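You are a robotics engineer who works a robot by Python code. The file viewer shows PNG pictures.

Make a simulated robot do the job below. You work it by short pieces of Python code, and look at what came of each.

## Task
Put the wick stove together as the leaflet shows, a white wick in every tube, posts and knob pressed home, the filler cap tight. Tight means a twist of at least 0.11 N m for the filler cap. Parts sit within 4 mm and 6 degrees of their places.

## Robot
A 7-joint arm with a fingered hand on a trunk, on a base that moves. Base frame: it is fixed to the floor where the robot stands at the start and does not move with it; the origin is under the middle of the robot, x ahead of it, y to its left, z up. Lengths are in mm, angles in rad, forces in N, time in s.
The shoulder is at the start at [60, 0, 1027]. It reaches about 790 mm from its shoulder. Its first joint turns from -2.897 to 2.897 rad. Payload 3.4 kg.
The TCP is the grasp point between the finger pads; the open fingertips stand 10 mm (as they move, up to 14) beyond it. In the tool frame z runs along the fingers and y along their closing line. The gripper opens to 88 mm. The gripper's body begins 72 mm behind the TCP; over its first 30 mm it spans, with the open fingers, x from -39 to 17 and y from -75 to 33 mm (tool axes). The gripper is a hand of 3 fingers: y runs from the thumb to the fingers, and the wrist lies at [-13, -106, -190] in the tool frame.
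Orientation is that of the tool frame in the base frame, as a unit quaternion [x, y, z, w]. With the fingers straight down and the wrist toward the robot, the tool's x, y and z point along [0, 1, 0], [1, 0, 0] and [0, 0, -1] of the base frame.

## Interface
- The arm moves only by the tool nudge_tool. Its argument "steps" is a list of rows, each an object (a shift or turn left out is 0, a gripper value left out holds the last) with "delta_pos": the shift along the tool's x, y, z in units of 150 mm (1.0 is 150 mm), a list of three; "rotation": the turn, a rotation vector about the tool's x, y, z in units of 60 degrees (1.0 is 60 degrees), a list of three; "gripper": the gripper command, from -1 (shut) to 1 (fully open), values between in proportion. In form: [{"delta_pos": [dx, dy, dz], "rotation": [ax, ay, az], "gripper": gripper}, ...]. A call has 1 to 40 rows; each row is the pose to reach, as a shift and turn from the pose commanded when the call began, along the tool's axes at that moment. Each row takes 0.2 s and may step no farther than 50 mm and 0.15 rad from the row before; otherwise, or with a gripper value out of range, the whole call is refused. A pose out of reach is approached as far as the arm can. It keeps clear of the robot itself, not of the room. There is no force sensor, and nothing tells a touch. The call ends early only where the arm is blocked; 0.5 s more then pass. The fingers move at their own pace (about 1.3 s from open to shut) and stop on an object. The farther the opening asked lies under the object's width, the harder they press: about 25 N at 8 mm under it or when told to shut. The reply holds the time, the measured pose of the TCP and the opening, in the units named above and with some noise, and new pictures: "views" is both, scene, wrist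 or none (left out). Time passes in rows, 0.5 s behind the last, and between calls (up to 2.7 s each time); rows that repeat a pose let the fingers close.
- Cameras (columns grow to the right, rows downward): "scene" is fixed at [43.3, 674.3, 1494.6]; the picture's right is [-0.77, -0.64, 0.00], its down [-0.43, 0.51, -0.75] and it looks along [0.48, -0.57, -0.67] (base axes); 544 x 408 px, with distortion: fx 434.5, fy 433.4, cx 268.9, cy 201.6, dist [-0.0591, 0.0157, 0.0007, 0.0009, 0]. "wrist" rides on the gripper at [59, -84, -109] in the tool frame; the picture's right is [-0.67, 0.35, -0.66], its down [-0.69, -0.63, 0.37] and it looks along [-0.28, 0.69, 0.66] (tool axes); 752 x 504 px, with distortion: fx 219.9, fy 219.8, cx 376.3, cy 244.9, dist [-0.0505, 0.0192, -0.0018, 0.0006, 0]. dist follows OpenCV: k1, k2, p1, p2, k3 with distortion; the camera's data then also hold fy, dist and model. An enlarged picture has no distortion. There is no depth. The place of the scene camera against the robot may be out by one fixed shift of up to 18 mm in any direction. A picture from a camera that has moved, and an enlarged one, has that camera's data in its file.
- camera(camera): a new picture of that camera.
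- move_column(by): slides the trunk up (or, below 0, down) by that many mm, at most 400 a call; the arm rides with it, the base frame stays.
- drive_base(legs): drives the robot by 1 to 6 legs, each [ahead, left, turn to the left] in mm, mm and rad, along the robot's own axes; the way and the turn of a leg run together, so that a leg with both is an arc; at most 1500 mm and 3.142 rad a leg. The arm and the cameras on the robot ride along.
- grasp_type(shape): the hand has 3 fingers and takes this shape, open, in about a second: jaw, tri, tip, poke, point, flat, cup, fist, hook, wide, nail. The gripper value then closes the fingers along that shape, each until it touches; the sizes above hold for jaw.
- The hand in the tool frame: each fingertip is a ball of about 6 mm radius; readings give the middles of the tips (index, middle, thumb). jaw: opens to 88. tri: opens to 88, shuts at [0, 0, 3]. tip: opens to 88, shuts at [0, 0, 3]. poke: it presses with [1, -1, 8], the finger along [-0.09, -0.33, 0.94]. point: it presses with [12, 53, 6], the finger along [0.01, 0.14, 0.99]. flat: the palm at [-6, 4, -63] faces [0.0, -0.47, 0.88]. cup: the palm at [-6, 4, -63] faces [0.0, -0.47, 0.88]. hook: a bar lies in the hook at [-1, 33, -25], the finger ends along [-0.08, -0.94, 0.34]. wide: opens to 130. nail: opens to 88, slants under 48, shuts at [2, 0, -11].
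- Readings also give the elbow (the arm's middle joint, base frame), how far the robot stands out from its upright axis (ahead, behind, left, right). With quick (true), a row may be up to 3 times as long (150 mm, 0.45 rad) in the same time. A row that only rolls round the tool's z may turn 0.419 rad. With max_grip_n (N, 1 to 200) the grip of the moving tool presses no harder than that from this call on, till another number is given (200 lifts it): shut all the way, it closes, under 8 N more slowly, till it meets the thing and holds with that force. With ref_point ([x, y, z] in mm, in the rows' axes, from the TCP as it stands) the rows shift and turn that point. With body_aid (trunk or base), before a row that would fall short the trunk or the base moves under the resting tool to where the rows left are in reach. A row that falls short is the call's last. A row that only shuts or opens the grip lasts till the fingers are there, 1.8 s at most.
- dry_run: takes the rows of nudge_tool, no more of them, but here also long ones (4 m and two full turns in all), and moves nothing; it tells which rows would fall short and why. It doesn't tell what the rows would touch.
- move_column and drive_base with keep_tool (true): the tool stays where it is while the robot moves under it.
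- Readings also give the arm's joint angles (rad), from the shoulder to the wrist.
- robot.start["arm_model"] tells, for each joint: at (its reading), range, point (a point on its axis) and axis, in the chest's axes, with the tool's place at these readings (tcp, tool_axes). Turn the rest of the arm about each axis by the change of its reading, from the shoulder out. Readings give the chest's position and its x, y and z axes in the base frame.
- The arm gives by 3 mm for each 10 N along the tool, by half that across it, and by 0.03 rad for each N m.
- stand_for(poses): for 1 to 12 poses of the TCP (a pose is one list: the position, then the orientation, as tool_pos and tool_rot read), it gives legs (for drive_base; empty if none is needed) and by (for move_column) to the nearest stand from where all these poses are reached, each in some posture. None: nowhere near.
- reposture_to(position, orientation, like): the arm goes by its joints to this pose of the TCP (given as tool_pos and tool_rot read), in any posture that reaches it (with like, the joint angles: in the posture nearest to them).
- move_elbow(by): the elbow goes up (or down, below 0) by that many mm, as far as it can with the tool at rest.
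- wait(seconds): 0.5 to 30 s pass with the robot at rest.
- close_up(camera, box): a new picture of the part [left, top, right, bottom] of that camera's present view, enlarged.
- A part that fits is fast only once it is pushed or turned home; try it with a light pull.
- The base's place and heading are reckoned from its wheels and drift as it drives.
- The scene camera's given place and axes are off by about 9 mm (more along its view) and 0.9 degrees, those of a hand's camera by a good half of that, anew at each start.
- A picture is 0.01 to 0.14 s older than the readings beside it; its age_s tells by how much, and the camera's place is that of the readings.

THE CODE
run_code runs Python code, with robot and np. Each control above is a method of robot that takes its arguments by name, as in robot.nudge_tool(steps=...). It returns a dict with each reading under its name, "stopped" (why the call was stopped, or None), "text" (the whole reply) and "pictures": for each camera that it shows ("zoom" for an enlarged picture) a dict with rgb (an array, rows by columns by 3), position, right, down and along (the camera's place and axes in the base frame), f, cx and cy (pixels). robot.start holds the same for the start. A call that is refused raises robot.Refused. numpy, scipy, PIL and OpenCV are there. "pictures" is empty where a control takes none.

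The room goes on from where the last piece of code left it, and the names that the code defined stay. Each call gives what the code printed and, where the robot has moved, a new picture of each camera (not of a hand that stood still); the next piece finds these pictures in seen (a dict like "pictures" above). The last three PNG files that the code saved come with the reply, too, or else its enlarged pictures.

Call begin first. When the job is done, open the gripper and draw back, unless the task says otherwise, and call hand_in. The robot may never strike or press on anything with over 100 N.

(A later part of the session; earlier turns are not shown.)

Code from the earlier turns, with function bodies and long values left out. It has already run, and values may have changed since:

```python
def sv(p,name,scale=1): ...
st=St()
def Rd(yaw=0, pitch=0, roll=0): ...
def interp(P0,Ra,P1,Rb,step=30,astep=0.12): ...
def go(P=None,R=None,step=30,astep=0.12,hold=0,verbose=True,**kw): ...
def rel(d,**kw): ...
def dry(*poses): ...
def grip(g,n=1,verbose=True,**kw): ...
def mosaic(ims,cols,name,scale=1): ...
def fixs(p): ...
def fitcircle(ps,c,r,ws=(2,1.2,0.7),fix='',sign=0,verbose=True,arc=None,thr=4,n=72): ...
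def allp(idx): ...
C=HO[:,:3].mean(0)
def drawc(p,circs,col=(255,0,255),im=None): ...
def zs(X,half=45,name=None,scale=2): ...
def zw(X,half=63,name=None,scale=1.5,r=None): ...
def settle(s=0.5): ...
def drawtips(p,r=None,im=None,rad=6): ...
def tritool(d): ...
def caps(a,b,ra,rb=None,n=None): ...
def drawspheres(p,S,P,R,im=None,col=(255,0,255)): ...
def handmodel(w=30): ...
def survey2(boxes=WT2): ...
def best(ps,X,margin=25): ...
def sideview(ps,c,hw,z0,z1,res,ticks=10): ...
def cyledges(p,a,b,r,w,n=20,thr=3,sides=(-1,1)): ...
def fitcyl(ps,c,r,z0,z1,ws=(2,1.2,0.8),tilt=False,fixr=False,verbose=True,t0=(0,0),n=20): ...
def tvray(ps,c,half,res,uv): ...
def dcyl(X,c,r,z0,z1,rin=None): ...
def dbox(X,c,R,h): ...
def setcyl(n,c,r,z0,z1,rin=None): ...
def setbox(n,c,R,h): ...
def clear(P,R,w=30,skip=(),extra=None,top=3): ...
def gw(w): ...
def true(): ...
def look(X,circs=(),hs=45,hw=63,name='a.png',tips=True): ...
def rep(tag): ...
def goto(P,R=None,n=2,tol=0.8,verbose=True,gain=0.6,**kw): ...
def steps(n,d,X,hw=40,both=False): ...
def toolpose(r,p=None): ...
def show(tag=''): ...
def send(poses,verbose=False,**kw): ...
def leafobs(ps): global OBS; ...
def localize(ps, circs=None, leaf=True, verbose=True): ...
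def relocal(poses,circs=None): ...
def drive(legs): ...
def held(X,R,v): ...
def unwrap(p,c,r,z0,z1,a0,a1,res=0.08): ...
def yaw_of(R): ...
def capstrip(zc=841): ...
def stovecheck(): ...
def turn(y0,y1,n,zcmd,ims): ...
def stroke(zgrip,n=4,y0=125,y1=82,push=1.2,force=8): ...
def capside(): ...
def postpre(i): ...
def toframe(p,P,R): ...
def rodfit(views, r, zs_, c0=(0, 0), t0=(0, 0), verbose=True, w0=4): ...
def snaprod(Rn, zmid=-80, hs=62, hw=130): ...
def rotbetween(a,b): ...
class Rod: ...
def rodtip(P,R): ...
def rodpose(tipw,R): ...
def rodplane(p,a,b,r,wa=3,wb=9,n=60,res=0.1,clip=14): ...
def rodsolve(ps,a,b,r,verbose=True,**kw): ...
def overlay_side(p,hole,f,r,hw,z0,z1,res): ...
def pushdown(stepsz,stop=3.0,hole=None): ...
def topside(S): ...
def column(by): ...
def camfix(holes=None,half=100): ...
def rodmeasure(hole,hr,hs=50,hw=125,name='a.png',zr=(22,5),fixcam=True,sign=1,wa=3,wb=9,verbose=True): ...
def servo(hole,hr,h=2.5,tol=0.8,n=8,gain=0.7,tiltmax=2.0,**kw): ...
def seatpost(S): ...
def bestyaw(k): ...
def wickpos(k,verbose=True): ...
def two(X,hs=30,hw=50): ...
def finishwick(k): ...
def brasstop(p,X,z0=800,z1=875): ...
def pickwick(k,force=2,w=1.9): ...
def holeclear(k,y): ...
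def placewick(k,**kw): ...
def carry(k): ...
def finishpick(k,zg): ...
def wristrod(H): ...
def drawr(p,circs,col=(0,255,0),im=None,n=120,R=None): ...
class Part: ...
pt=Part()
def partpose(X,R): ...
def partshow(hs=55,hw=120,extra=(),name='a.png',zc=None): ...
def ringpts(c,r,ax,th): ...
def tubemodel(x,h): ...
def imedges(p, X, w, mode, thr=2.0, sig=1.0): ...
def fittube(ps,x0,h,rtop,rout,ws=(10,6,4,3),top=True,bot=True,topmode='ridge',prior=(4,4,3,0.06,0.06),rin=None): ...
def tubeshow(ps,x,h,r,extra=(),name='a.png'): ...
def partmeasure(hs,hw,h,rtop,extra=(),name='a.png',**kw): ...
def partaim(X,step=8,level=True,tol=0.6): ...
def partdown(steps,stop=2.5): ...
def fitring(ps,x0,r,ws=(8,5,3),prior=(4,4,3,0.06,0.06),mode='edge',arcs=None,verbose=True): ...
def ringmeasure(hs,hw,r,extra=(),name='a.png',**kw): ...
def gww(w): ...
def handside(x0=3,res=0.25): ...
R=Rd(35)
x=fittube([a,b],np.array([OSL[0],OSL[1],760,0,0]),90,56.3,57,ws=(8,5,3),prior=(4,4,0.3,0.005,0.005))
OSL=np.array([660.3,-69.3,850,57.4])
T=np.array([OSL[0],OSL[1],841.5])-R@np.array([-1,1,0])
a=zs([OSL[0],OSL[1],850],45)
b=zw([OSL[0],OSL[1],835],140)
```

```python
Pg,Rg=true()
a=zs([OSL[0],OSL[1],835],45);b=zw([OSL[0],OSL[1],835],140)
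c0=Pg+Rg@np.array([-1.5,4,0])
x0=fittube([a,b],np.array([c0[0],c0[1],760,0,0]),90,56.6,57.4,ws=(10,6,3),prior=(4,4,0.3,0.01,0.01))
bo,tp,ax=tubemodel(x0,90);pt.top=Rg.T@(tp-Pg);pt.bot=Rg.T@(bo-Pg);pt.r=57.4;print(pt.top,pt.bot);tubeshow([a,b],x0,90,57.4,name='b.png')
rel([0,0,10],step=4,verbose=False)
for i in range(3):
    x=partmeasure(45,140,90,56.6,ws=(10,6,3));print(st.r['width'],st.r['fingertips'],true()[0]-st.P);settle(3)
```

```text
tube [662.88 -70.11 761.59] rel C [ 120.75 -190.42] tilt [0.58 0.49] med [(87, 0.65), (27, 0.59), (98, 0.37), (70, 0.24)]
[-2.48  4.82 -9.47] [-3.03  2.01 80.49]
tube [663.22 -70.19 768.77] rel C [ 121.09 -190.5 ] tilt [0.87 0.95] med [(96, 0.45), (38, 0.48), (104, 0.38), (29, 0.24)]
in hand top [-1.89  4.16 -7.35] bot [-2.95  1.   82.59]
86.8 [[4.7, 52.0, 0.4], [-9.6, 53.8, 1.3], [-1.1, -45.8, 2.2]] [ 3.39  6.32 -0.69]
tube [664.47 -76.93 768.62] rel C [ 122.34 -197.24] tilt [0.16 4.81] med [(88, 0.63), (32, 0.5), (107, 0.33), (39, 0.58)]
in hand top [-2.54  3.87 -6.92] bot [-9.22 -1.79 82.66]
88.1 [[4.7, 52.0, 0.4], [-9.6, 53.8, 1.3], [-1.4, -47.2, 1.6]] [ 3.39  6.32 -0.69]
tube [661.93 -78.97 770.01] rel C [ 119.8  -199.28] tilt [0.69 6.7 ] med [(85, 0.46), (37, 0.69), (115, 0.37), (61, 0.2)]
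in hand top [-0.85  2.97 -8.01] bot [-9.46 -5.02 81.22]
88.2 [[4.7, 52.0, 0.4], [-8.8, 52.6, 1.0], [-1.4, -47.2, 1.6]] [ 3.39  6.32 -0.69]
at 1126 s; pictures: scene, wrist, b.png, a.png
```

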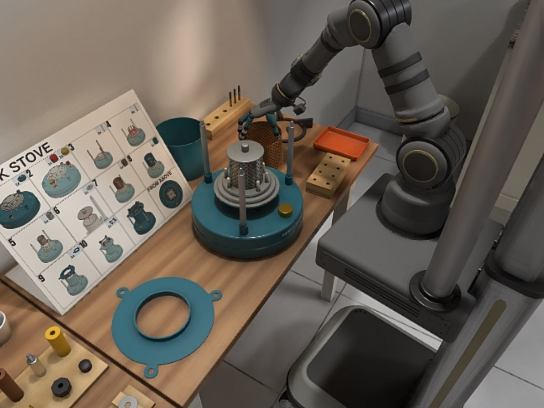

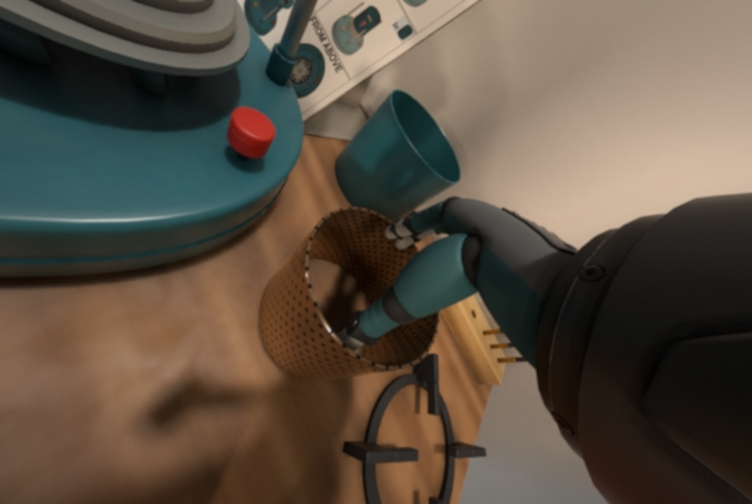

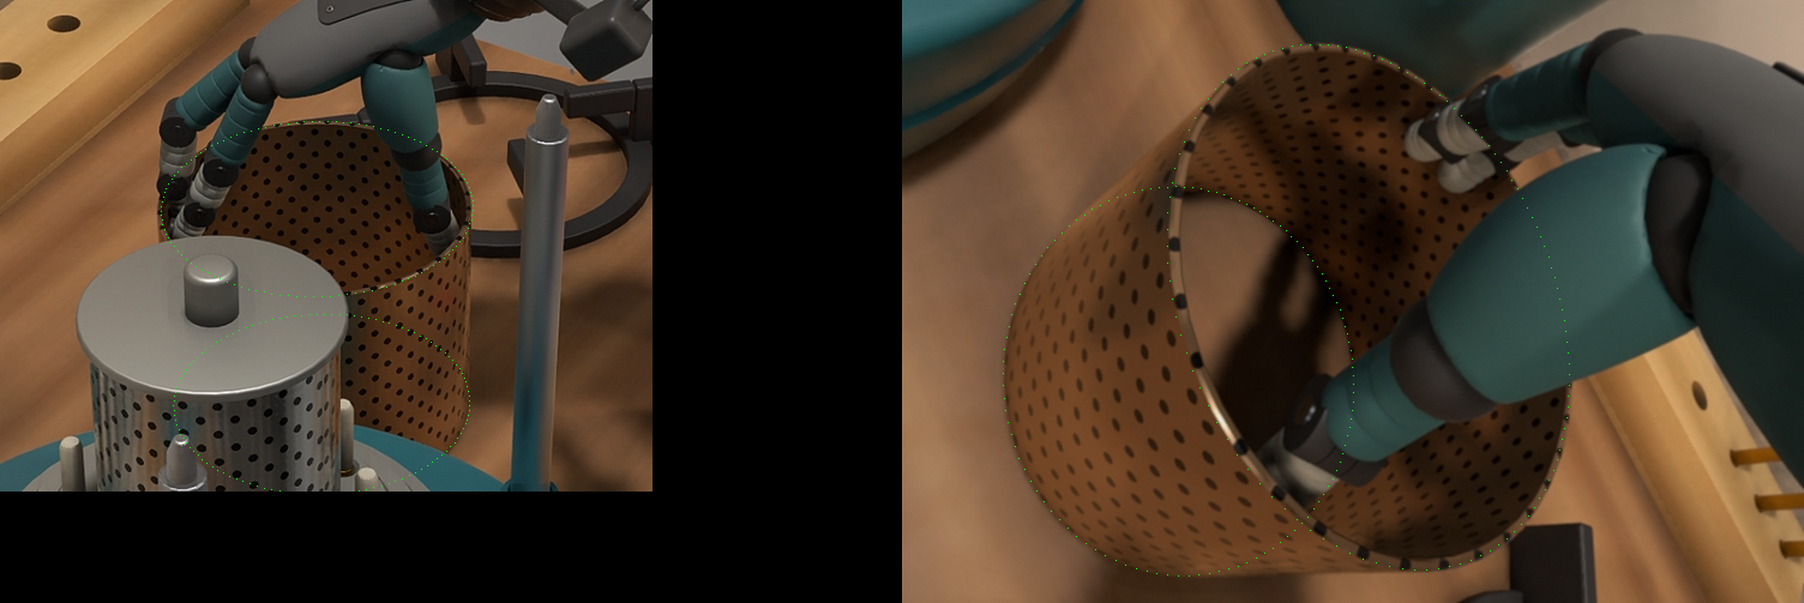

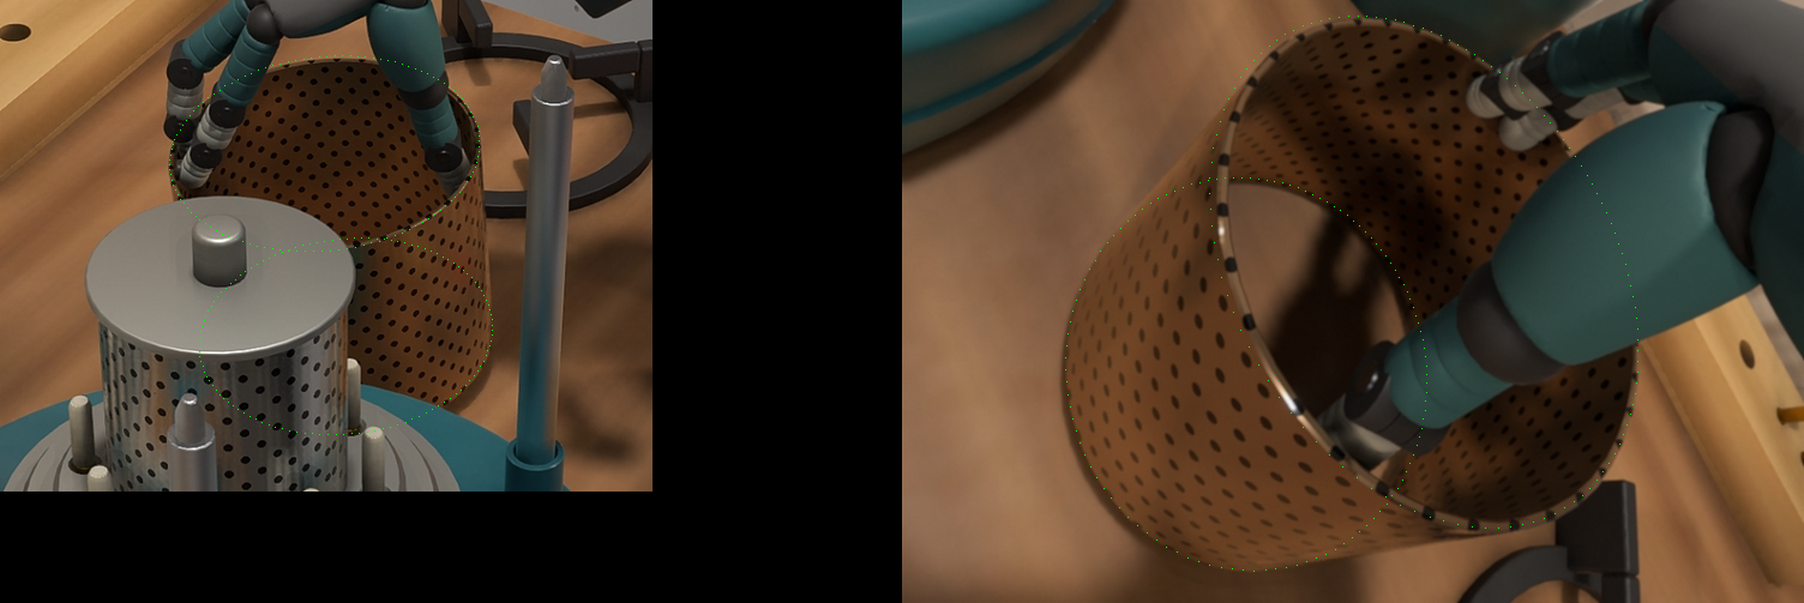

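```python
rel([0,0,-9],step=3,verbose=False)
grip(gww(70),verbose=False);settle();print(st.r['width'],st.r['fingertips'])
rel([0,0,55],step=10,verbose=False);settle()
a=zs([OSL[0],OSL[1],835],45);b=zw([OSL[0],OSL[1],825],120)
x=fittube([a,b],np.array([OSL[0]+2,OSL[1]-5,760,0,0]),90,56.6,57.4,ws=(25,15,8,4),prior=(8,8,0.2,0.003,0.003));tubeshow([a,b],x,90,57.4)
```

```text
71.9 [[5.3, 39.2, 5.4], [-9.0, 40.4, 3.4], [0.1, -39.4, 3.1]]
tube [663.   -71.64 760.88] rel C [ 120.87 -191.95] tilt [0.34 0.03] med [(114, 0.64), (32, 0.41), (119, 0.36), (70, 0.16)]
at 1133 s; pictures: scene, wrist, a.png
```

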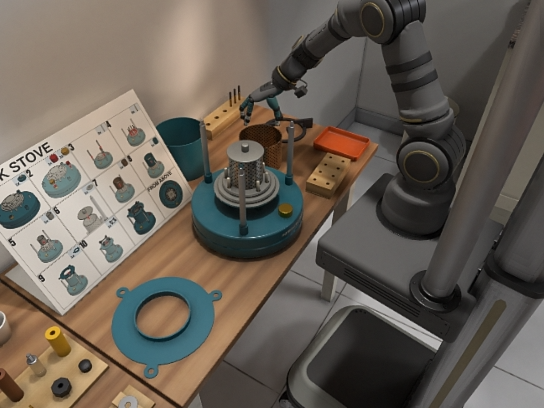

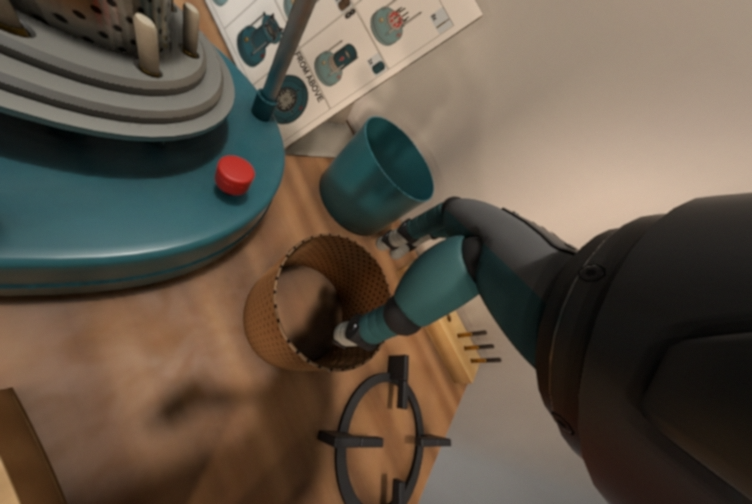

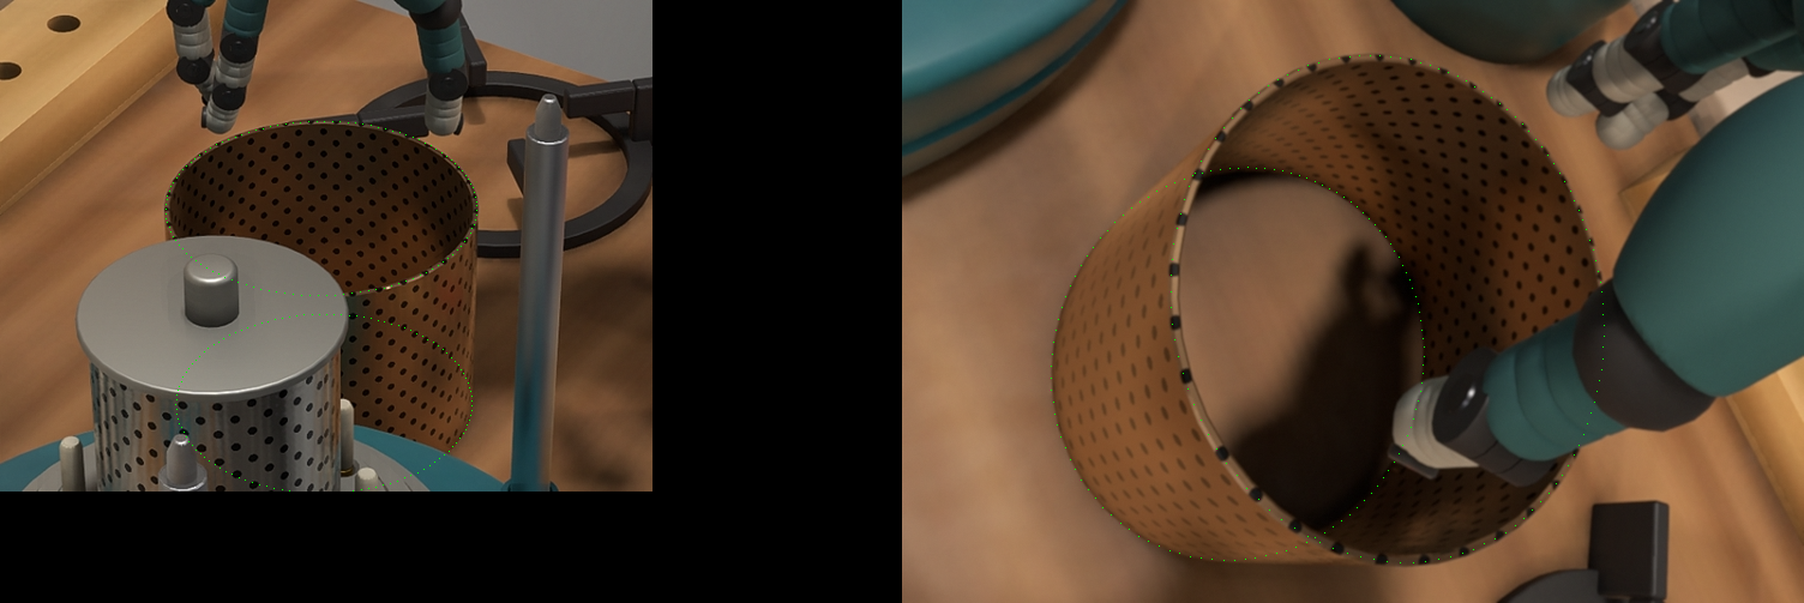

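```python
OSL=np.array([663.4,-71.9,850,57.4]);setcyl('osl',OSL,57.4,760,850,55.8)
go([600,-90,1020],Rd(38),verbose=False)
ims=[]
for sh in ('jaw','tri'):
    st.r=robot.grasp_type(shape=sh);st.g=1
    for w in (16,2):
        grip(gw(w),verbose=False);settle();print(sh,w,st.r['width'],st.r['fingertips']);ims.append(handside(res=0.2)[:,200:750])
mosaic(ims,2,'a.png',1.2)
```

```text
jaw 16 14.6 [[4.9, 13.8, 3.8], [-8.9, 14.3, 3.9], [0.6, -14.3, 3.8]]
jaw 2 1.5 [[5.0, 6.3, 2.7], [-9.2, 7.1, 4.1], [0.0, -6.4, 2.1]]
tri 16 14.1 [[6.8, 14.0, 2.6], [-8.5, 13.6, 3.2], [0.0, -15.3, 3.0]]
tri 2 0.7 [[7.3, 6.9, 4.1], [-6.1, 7.8, 3.8], [0.5, -8.0, 3.4]]
at 1144 s; pictures: scene, wrist, a.png
```

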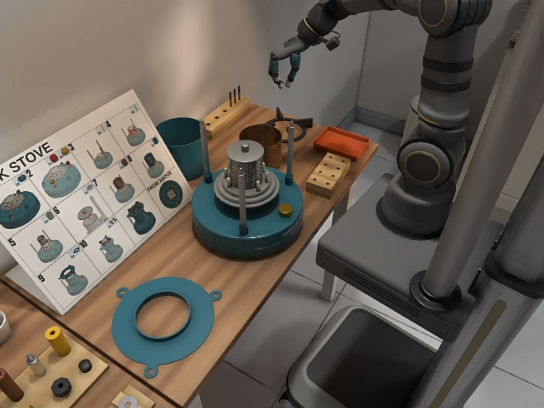

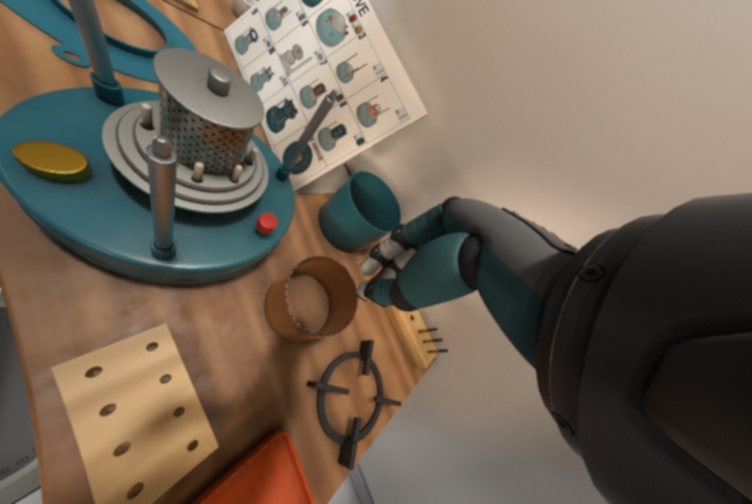

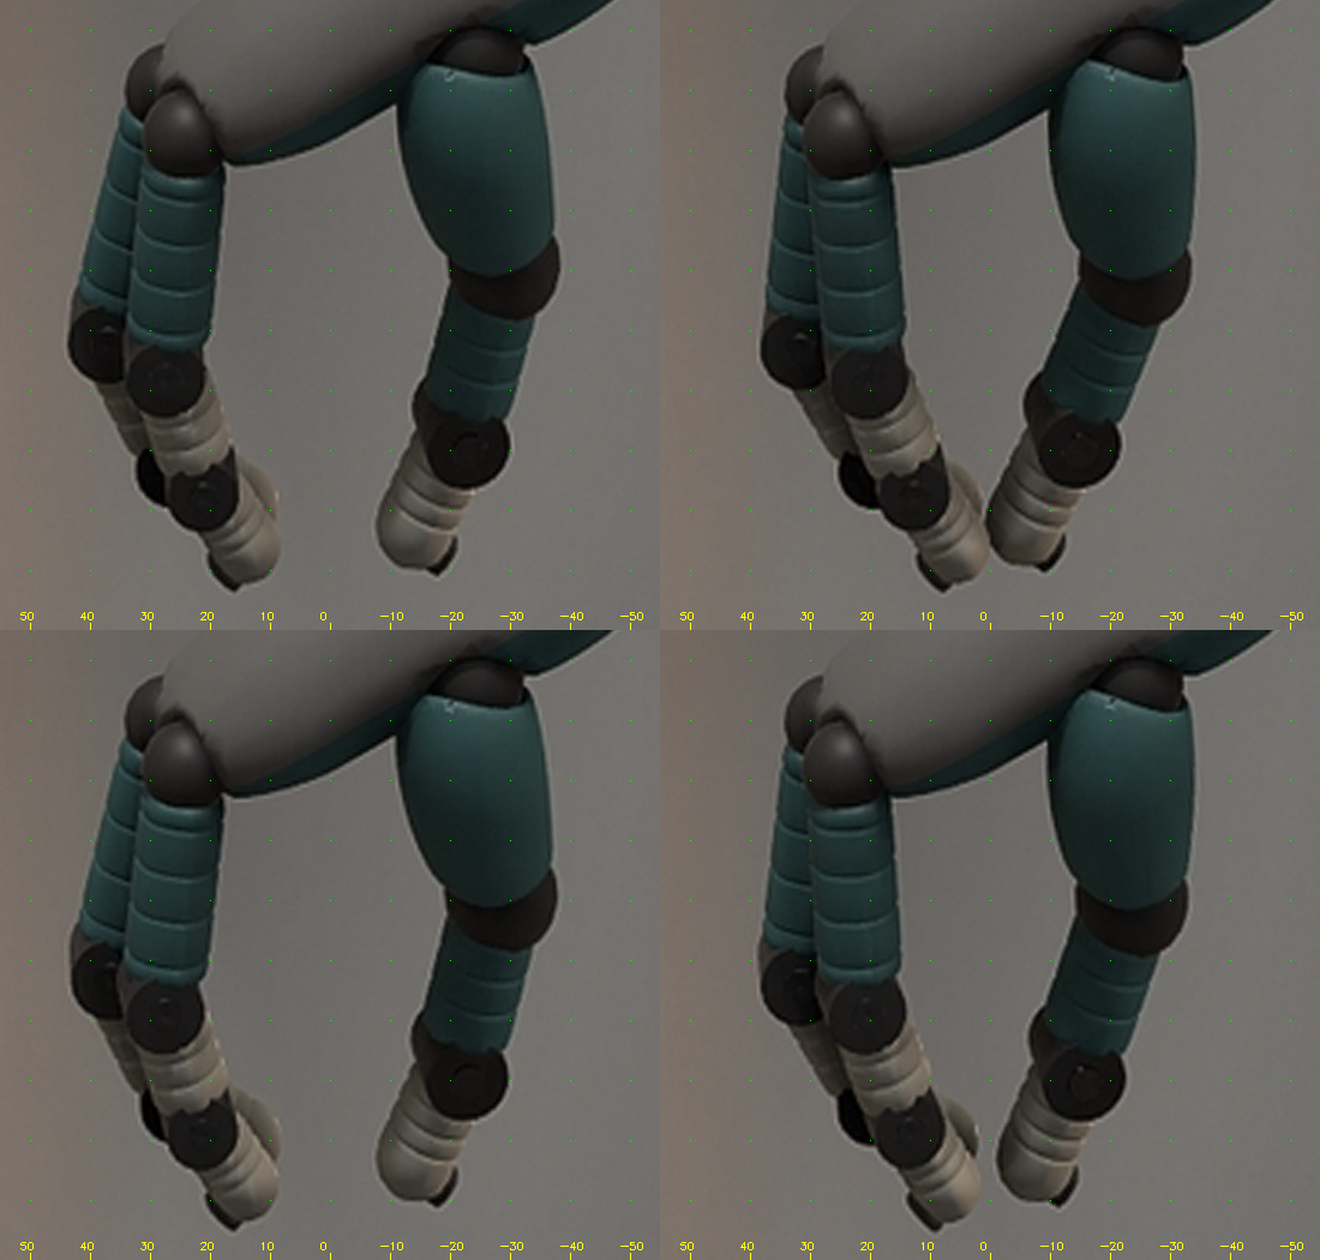

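```python
st.r=robot.grasp_type(shape='jaw');st.g=1
def wallpose(c,rm,z,yaw,pitch,v=(-1,0,3)):
    R=Rd(yaw,pitch);u=np.array([np.cos(np.radians(yaw)),np.sin(np.radians(yaw)),0])
    return np.array([c[0],c[1],z])-rm*u-R@np.array(v,float),R
for pitch in (10,20):
  for y in (20,35):
    P,R=wallpose(OSL,56.6,840,y,pitch);print('pick',y,pitch,clear(P,R,20,skip=('osl',),top=2),dry((P+[0,0,80],R),(P,R),(P+[0,0,260],R)).split('\n')[0][:100])
  for y in (-30,75,90,105,120):
    P,R=wallpose(C,56.6,958,y,pitch);print('place',y,pitch,clear(P,R,8,top=3),dry((P+[0,0,140],R),(P,R)).split('\n')[0][:100])
```

```text
pick 20 10 [(61.1, 'P2'), (71.7, 'table')] every row is in reach
pick 35 10 [(71.7, 'table'), (79.8, 'trivet')] every row is in reach
place -30 10 [(-3.3, 'disc'), (0.9, 'isl'), (11.9, 'disck')] every row is in reach
place 75 10 [(-3.3, 'disc'), (0.9, 'isl'), (4.8, 'P2')] every row is in reach
place 90 10 [(-3.3, 'disc'), (0.9, 'isl'), (11.9, 'disck')] every row is in reach
place 105 10 [(-3.3, 'disc'), (0.9, 'isl'), (11.9, 'disck')] every row is in reach
place 120 10 [(-3.3, 'disc'), (0.9, 'isl'), (11.9, 'disck')] every row is in reach
pick 20 20 [(69.0, 'table'), (71.2, 'P2')] every row is in reach
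pick 35 20 [(69.0, 'table'), (81.1, 'trivet')] every row is in reach
place -30 20 [(-0.7, 'disc'), (3.4, 'isl'), (19.3, 'disck')] would fall short: row 2 (row 2: the arm would meet the robot's body; short by 64.0 mm and 0.0 rad; a
place 75 20 [(-3.2, 'P2'), (-0.7, 'disc'), (3.4, 'isl')] every row is in reach
place 90 20 [(-0.7, 'disc'), (3.4, 'isl'), (19.3, 'disck')] every row is in reach
place 105 20 [(-0.7, 'disc'), (3.4, 'isl'), (19.3, 'disck')] every row is in reach
place 120 20 [(-0.7, 'disc'), (3.4, 'isl'), (19.3, 'disck')] every row is in reach
at 1145 s; pictures: scene, wrist
```

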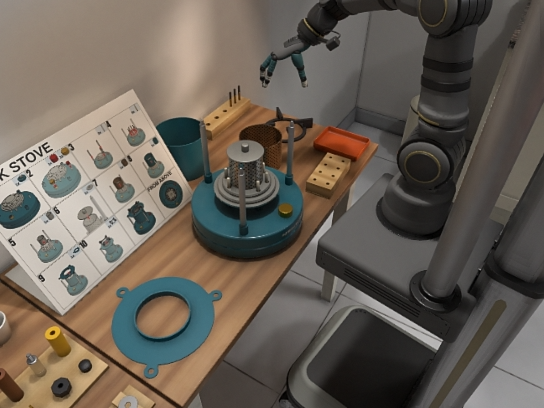

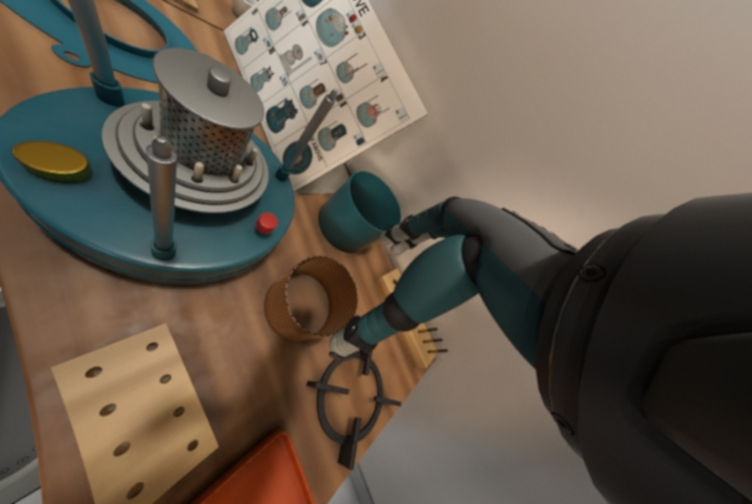

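```python
Pp,Rp=wallpose(OSL,56.6,840,40,10)
send([(p,r_,gw(18)) for p,r_ in interp(st.P,st.R,Pp+[0,0,60]-st.off,Rp,25)])
goto(Pp+[0,0,25],Rp,step=12);goto(Pp,Rp,step=6)
i0=two(Pp,30,70)
grip(-1,max_grip_n=25,verbose=False);settle();Pg,Rg=true();print(Pg,st.r['width'],st.r['fingertips'])
pt.top=Rg.T@(np.array([*OSL[:2],850])-Pg);pt.bot=Rg.T@(np.array([*OSL[:2],760])-Pg);pt.r=57.4
x=partmeasure(48,140,90,56.6,ws=(12,6,3))
mosaic(i0+two(Pp,30,70),2,'b.png')
```

```text
at [ 618.97 -107.86  867.22] miss [-0.03 -0.01 -0.74] off [ 2.01  5.95 -0.79] aerr [ 0.56 -0.44 -0.44] w 17.0
at [ 618.67 -107.27  842.89] miss [-0.33  0.58 -0.06] off [ 1.84  6.24 -0.82] aerr [ 0.55 -0.46 -0.59] w 17.0
[ 619.36 -107.98  842.98] 0.2 [[5.0, 2.6, 2.4], [-6.0, 2.8, 3.0], [1.2, -4.9, 0.8]]
tube [663.78 -71.71 761.41] rel C [ 121.65 -192.02] tilt [-0.82  0.07] med [(105, 0.71), (34, 0.64), (66, 0.25), (66, 0.23)]
in hand top [ 0.75 57.    2.31] bot [-0.39 41.04 90.87]
at 1152 s; pictures: scene, wrist, a.png, b.png
```

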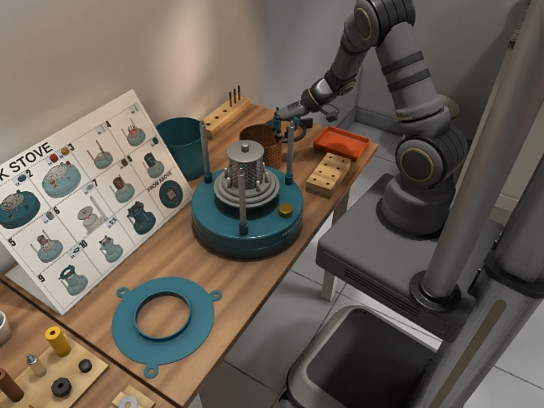

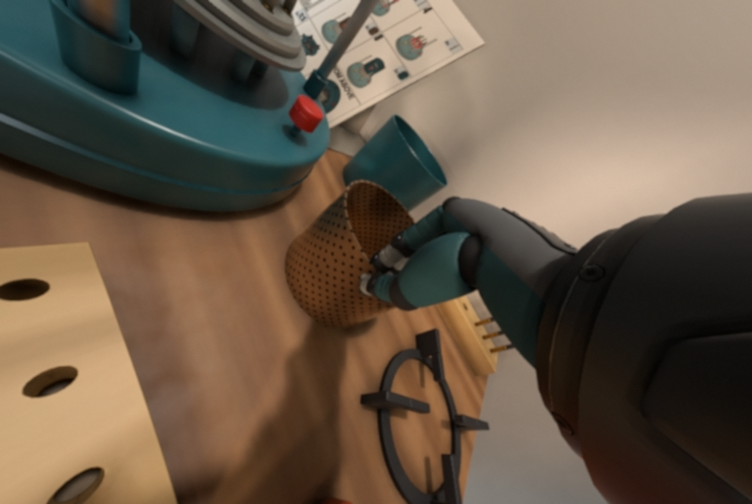

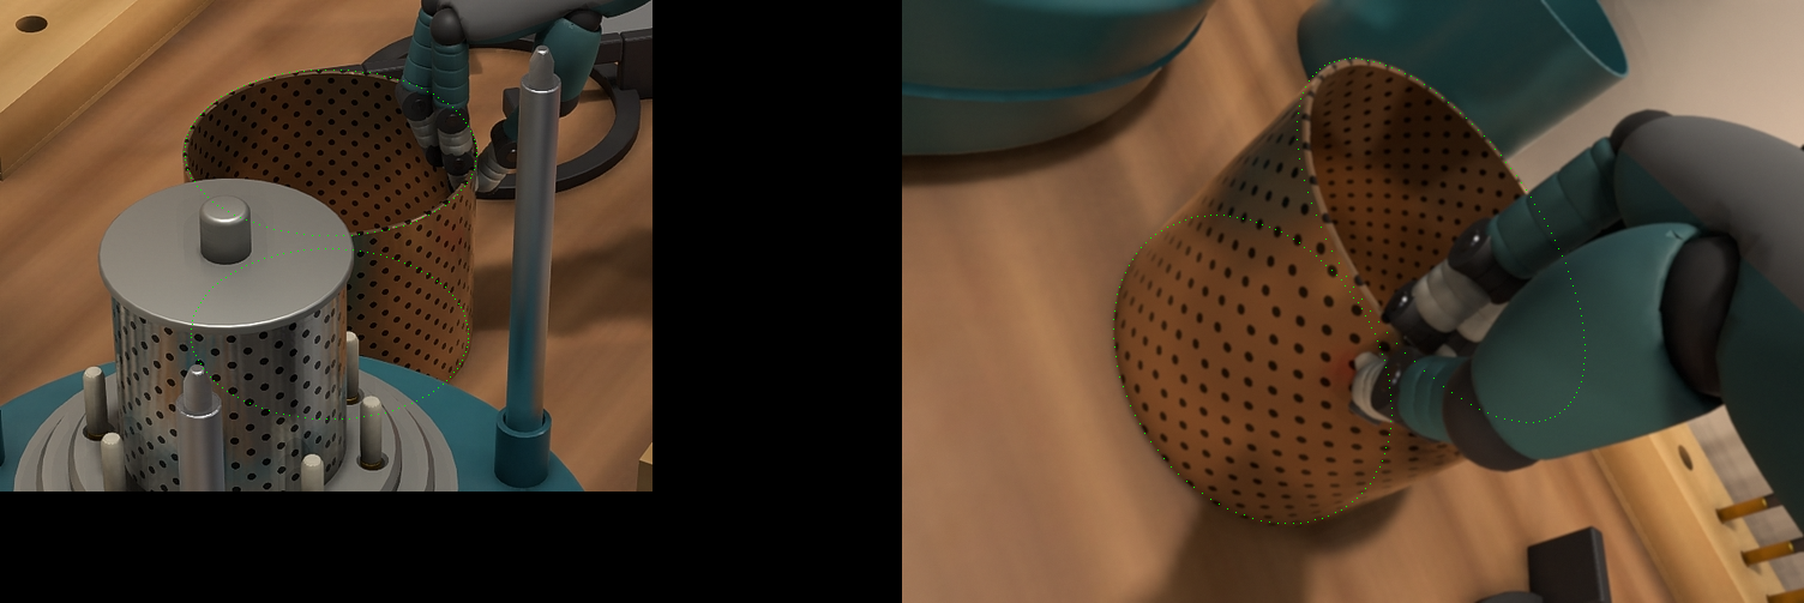

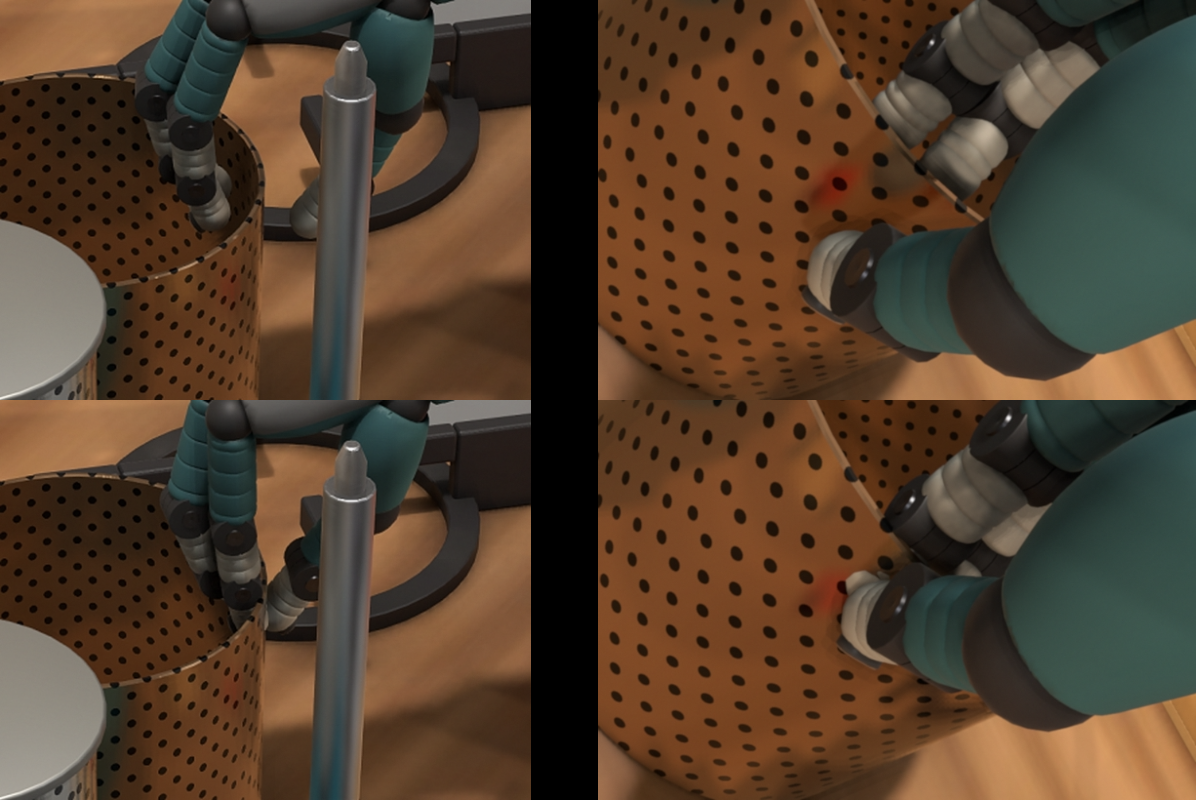

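```python
def inhand():
    ax=pt.bot-pt.top;ax/=np.linalg.norm(ax);u=np.array([0,-1.,0]);u=u-ax*(u@ax);u/=np.linalg.norm(u);rim=pt.top+u*(pt.r-0.8)
    print('   droop about x %.1f  about y %.1f  rim pt'%(np.degrees(np.arctan2(-ax[1],ax[2])),np.degrees(np.arctan2(ax[0],ax[2]))),rim,st.r['fingertips'])
rel([0,0,15],step=4,verbose=False)
for i in range(4):
    x=partmeasure(48,140,90,56.6,ws=(20,12,6,3));inhand();settle(2.5)
```

```text
tube [656.43 -73.75 775.7 ] rel C [ 114.31 -194.06] tilt [2.88 0.8 ] med [(95, 0.71), (38, 0.59), (40, 0.32), (26, 0.31)]
in hand top [ 0.23 56.09  3.19] bot [ 1.91 35.39 90.76]
   droop about x 13.3  about y 1.1  rim pt [-0.02  1.01 -9.82] [[4.5, 2.8, 3.6], [-10.9, 3.3, 3.2], [0.2, -4.1, 2.0]]
tube [653.82 -82.52 769.49] rel C [ 111.69 -202.83] tilt [6.56 5.93] med [(106, 0.5), (43, 0.3), (76, 0.13), (61, 0.19)]
in hand top [-2.53 56.53 10.54] bot [-3.39 26.71 95.45]
   droop about x 19.4  about y -0.6  rim pt [-2.33  3.13 -8.21] [[4.5, 2.8, 3.6], [-10.5, 3.9, 2.5], [0.2, -4.1, 2.0]]
tube [653.79 -82.53 769.58] rel C [ 111.66 -202.84] tilt [6.58 6.03] med [(102, 0.5), (42, 0.35), (77, 0.2), (58, 0.18)]
in hand top [-2.42 56.64 10.49] bot [-3.38 26.7  95.36]
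   droop about x 19.4  about y -0.6  rim pt [-2.21  3.26 -8.33] [[4.5, 2.8, 3.6], [-10.5, 3.9, 2.5], [0.2, -4.1, 2.0]]
tube [654.   -83.01 769.46] rel C [ 111.88 -203.32] tilt [5.52 6.96] med [(94, 0.43), (44, 0.27), (77, 0.19), (56, 0.16)]
in hand top [-0.52 56.19 10.47] bot [-3.65 26.62 95.41]
   droop about x 19.2  about y -2.1  rim pt [ 0.16  2.73 -8.12] [[4.5, 2.8, 3.6], [-10.5, 3.9, 2.5], [-0.4, -6.1, 2.4]]
at 1163 s; pictures: scene, wrist, a.png
```

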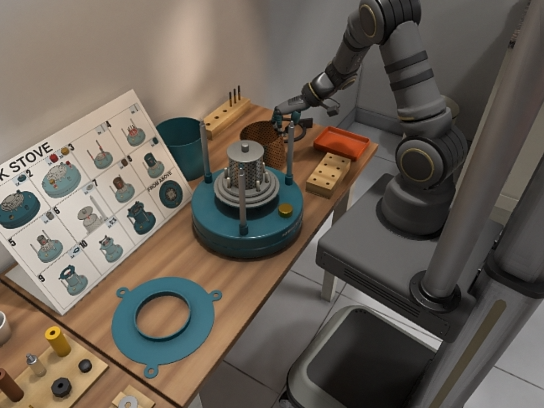

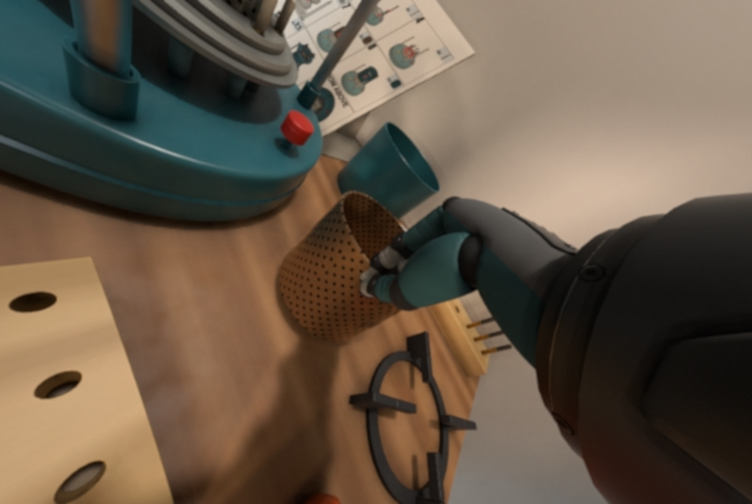

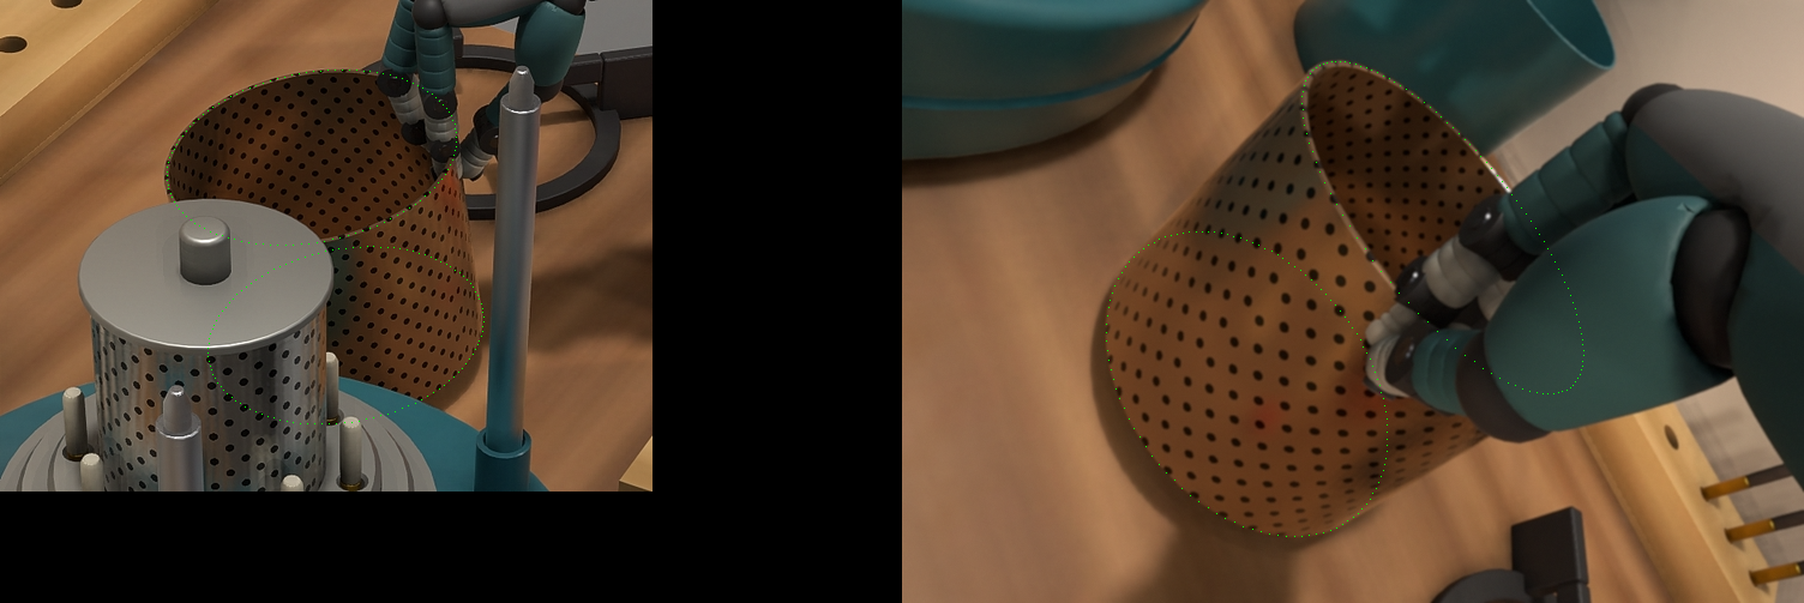

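```python
PV=np.array([-1,0,3.])
def turnabout(Rn,v=PV,d=(0,0,0),astep=0.04,step=5):
    X=st.P+st.R@v;ps=[];pl=interp(X,st.R,X+np.array(d,float),Rn,step,astep)
    send([(p-r_@v,r_) for p,r_ in pl])
turnabout(Rd(40,20))
for i in range(3):
    x=partmeasure(48,140,90,56.6,ws=(20,12,6,3));inhand();settle(2.5)
mosaic(two(true()[0],22,45),2,'b.png',1.3)
```

```text
tube [664.97 -76.98 778.39] rel C [ 122.84 -197.29] tilt [-1.77  1.92] med [(110, 0.58), (34, 0.51), (76, 0.29), (62, 0.2)]
in hand top [-1.59 55.63 10.56] bot [-5.88 24.26 94.81]
   droop about x 20.4  about y -2.9  rim pt [-0.59  2.58 -9.14] [[5.5, 2.4, 3.2], [-11.3, 3.2, 3.8], [-0.4, -6.1, 2.4]]
tube [655.88 -70.98 774.27] rel C [ 113.75 -191.28] tilt [0.58 2.95] med [(112, 0.61), (42, 0.51), (90, 0.16), (62, 0.21)]
in hand top [ 6.72 54.43 14.13] bot [ 3.51 19.45 96.99]
   droop about x 22.9  about y -2.2  rim pt [ 7.57  2.28 -7.85] [[5.5, 2.4, 3.2], [-10.0, 3.9, 2.5], [-0.9, -5.0, 2.8]]
tube [658.35 -71.45 775.03] rel C [ 116.22 -191.76] tilt [0.56 1.69] med [(105, 0.4), (47, 0.48), (89, 0.31), (63, 0.2)]
in hand top [ 3.28 55.01 13.49] bot [ 1.58 21.2  96.89]
   droop about x 22.1  about y -1.2  rim pt [ 3.71  2.55 -7.76] [[5.5, 2.4, 3.2], [-10.0, 3.9, 2.5], [0.3, -5.8, 2.2]]
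at 1173 s; pictures: scene, wrist, a.png, b.png
```

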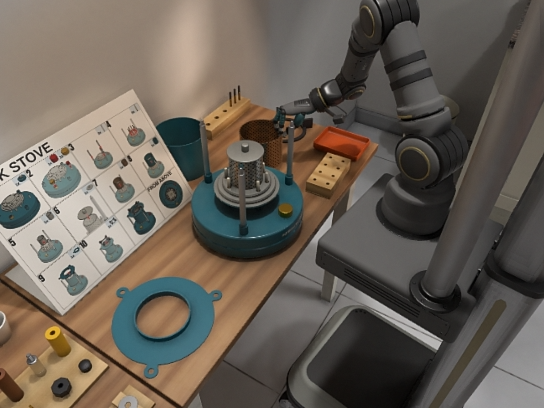

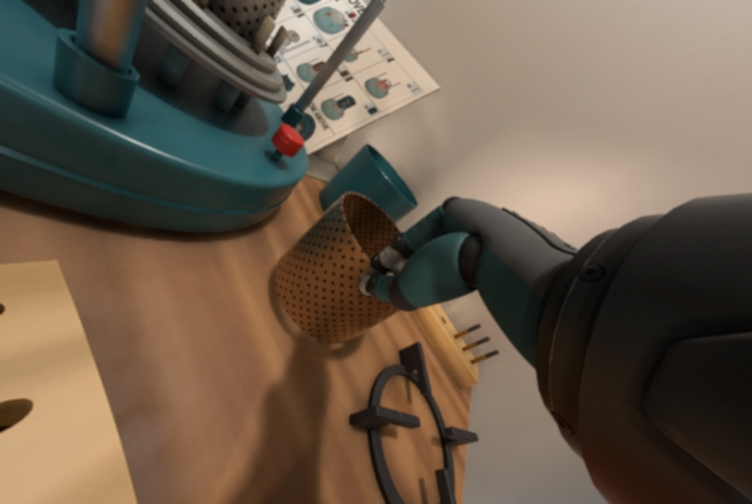

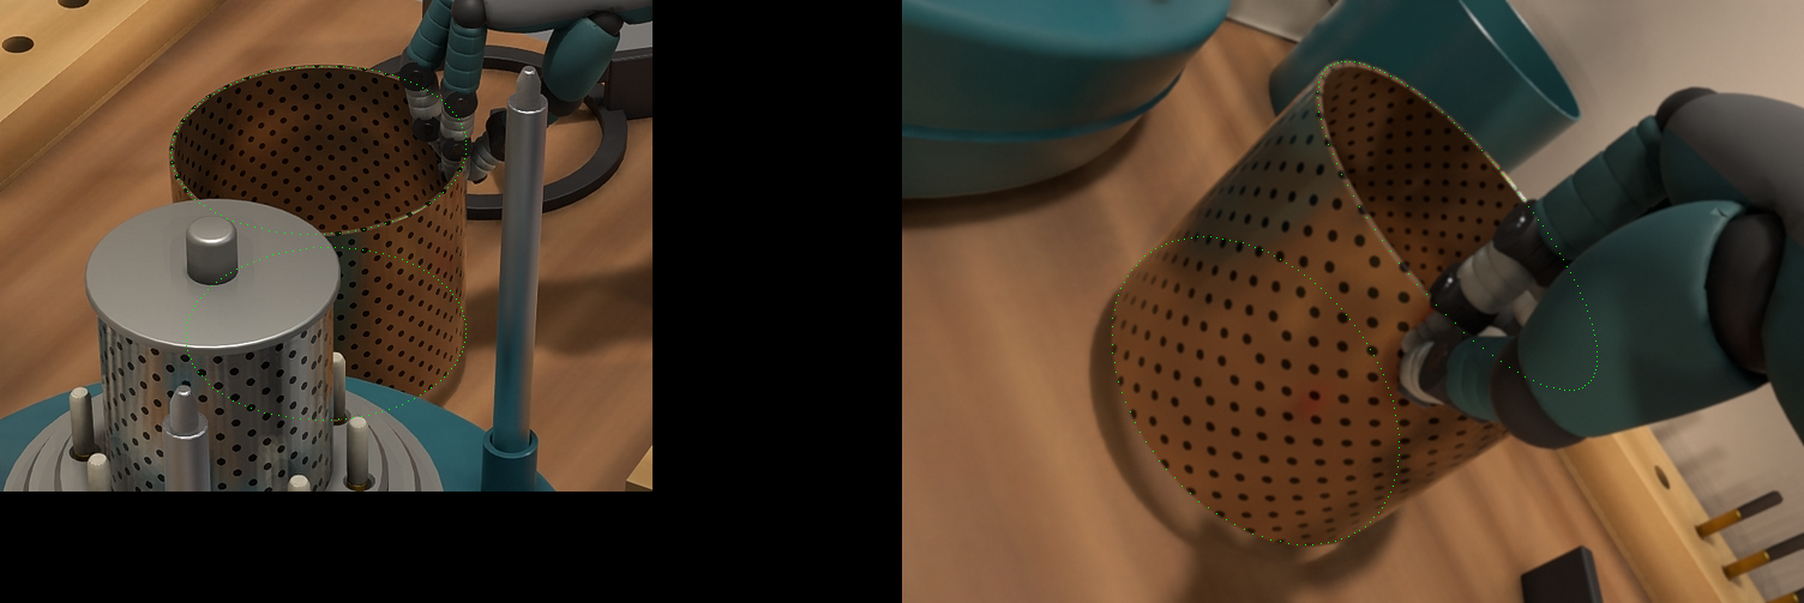

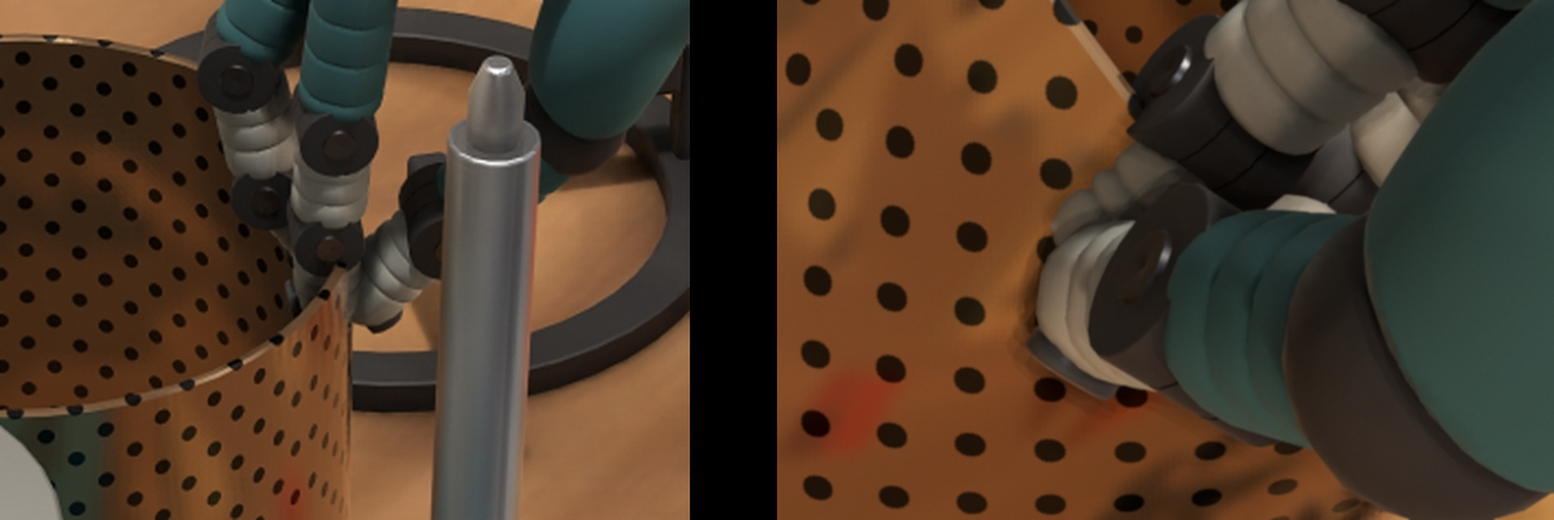

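```python
import io,contextlib
def quiet(f,*a,**k):
    with contextlib.redirect_stdout(io.StringIO()): return f(*a,**k)
for i in range(10):
    x=quiet(partmeasure,48,140,90,56.6,ws=(16,10,6,3),name=None);print(st.r['t'] if 't' in st.r else '',x[:3],np.degrees(x[3:]),end='');inhand();settle(0.7)
tubeshow(partmeasure.ps,x,90,57.4)
```

```text
1172.9 [662.08 -74.78 775.96] [0.49 0.84]   droop about x 21.5  about y -0.5  rim pt [-2.43  2.52 -8.2 ] [[5.5, 2.4, 3.2], [-10.2, 3.8, 2.2], [0.9, -5.4, 2.1]]
1173.6 [662.15 -74.87 775.92] [0.65 0.74]   droop about x 21.6  about y -0.3  rim pt [-2.89  2.61 -8.18] [[5.5, 2.4, 3.2], [-10.2, 3.8, 2.2], [0.9, -5.4, 2.1]]
1174.3 [662.41 -75.3  775.91] [0.48 0.94]   droop about x 21.6  about y -0.6  rim pt [-2.89  2.53 -8.2 ] [[5.5, 2.4, 3.2], [-10.2, 3.8, 2.2], [0.9, -5.4, 2.1]]
1175.0 [662.47 -75.31 775.88] [0.43 1.01]   droop about x 21.6  about y -0.7  rim pt [-2.76  2.59 -8.2 ] [[5.5, 2.4, 3.2], [-10.2, 3.8, 2.2], [0.9, -5.4, 2.1]]
1175.7 [662.47 -75.31 775.82] [0.51 0.88]   droop about x 21.6  about y -0.6  rim pt [-3.05  2.53 -8.14] [[5.5, 2.4, 3.2], [-10.2, 3.8, 2.2], [0.9, -5.4, 2.1]]
1176.4 [662.48 -75.26 775.87] [0.46 0.95]   droop about x 21.6  about y -0.6  rim pt [-2.85  2.6  -8.17] [[5.5, 2.4, 3.2], [-10.2, 3.8, 2.2], [0.9, -5.4, 2.1]]
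1177.1 [661.6  -74.54 775.88] [0.44 1.31]   droop about x 21.8  about y -1.0  rim pt [-1.15  2.78 -8.32] [[5.5, 2.4, 3.2], [-10.0, 3.1, 2.6], [0.6, -5.2, 1.9]]
1177.8 [661.32 -74.19 775.93] [0.45 1.26]   droop about x 21.8  about y -0.9  rim pt [-0.8   2.73 -8.31] [[5.5, 2.4, 3.2], [-9.3, 2.8, 3.2], [0.6, -5.2, 1.9]]
1178.5 [661.35 -74.06 775.8 ] [0.46 1.03]   droop about x 21.6  about y -0.7  rim pt [-1.08  2.56 -8.16] [[5.5, 2.4, 3.2], [-9.3, 2.8, 3.2], [0.6, -5.2, 1.9]]
1179.2 [661.37 -74.05 775.81] [0.44 1.04]   droop about x 21.6  about y -0.7  rim pt [-1.04  2.58 -8.16] [[5.5, 2.4, 3.2], [-9.3, 2.8, 3.2], [0.6, -5.2, 1.9]]
at 1180 s; pictures: scene, wrist, a.png
```

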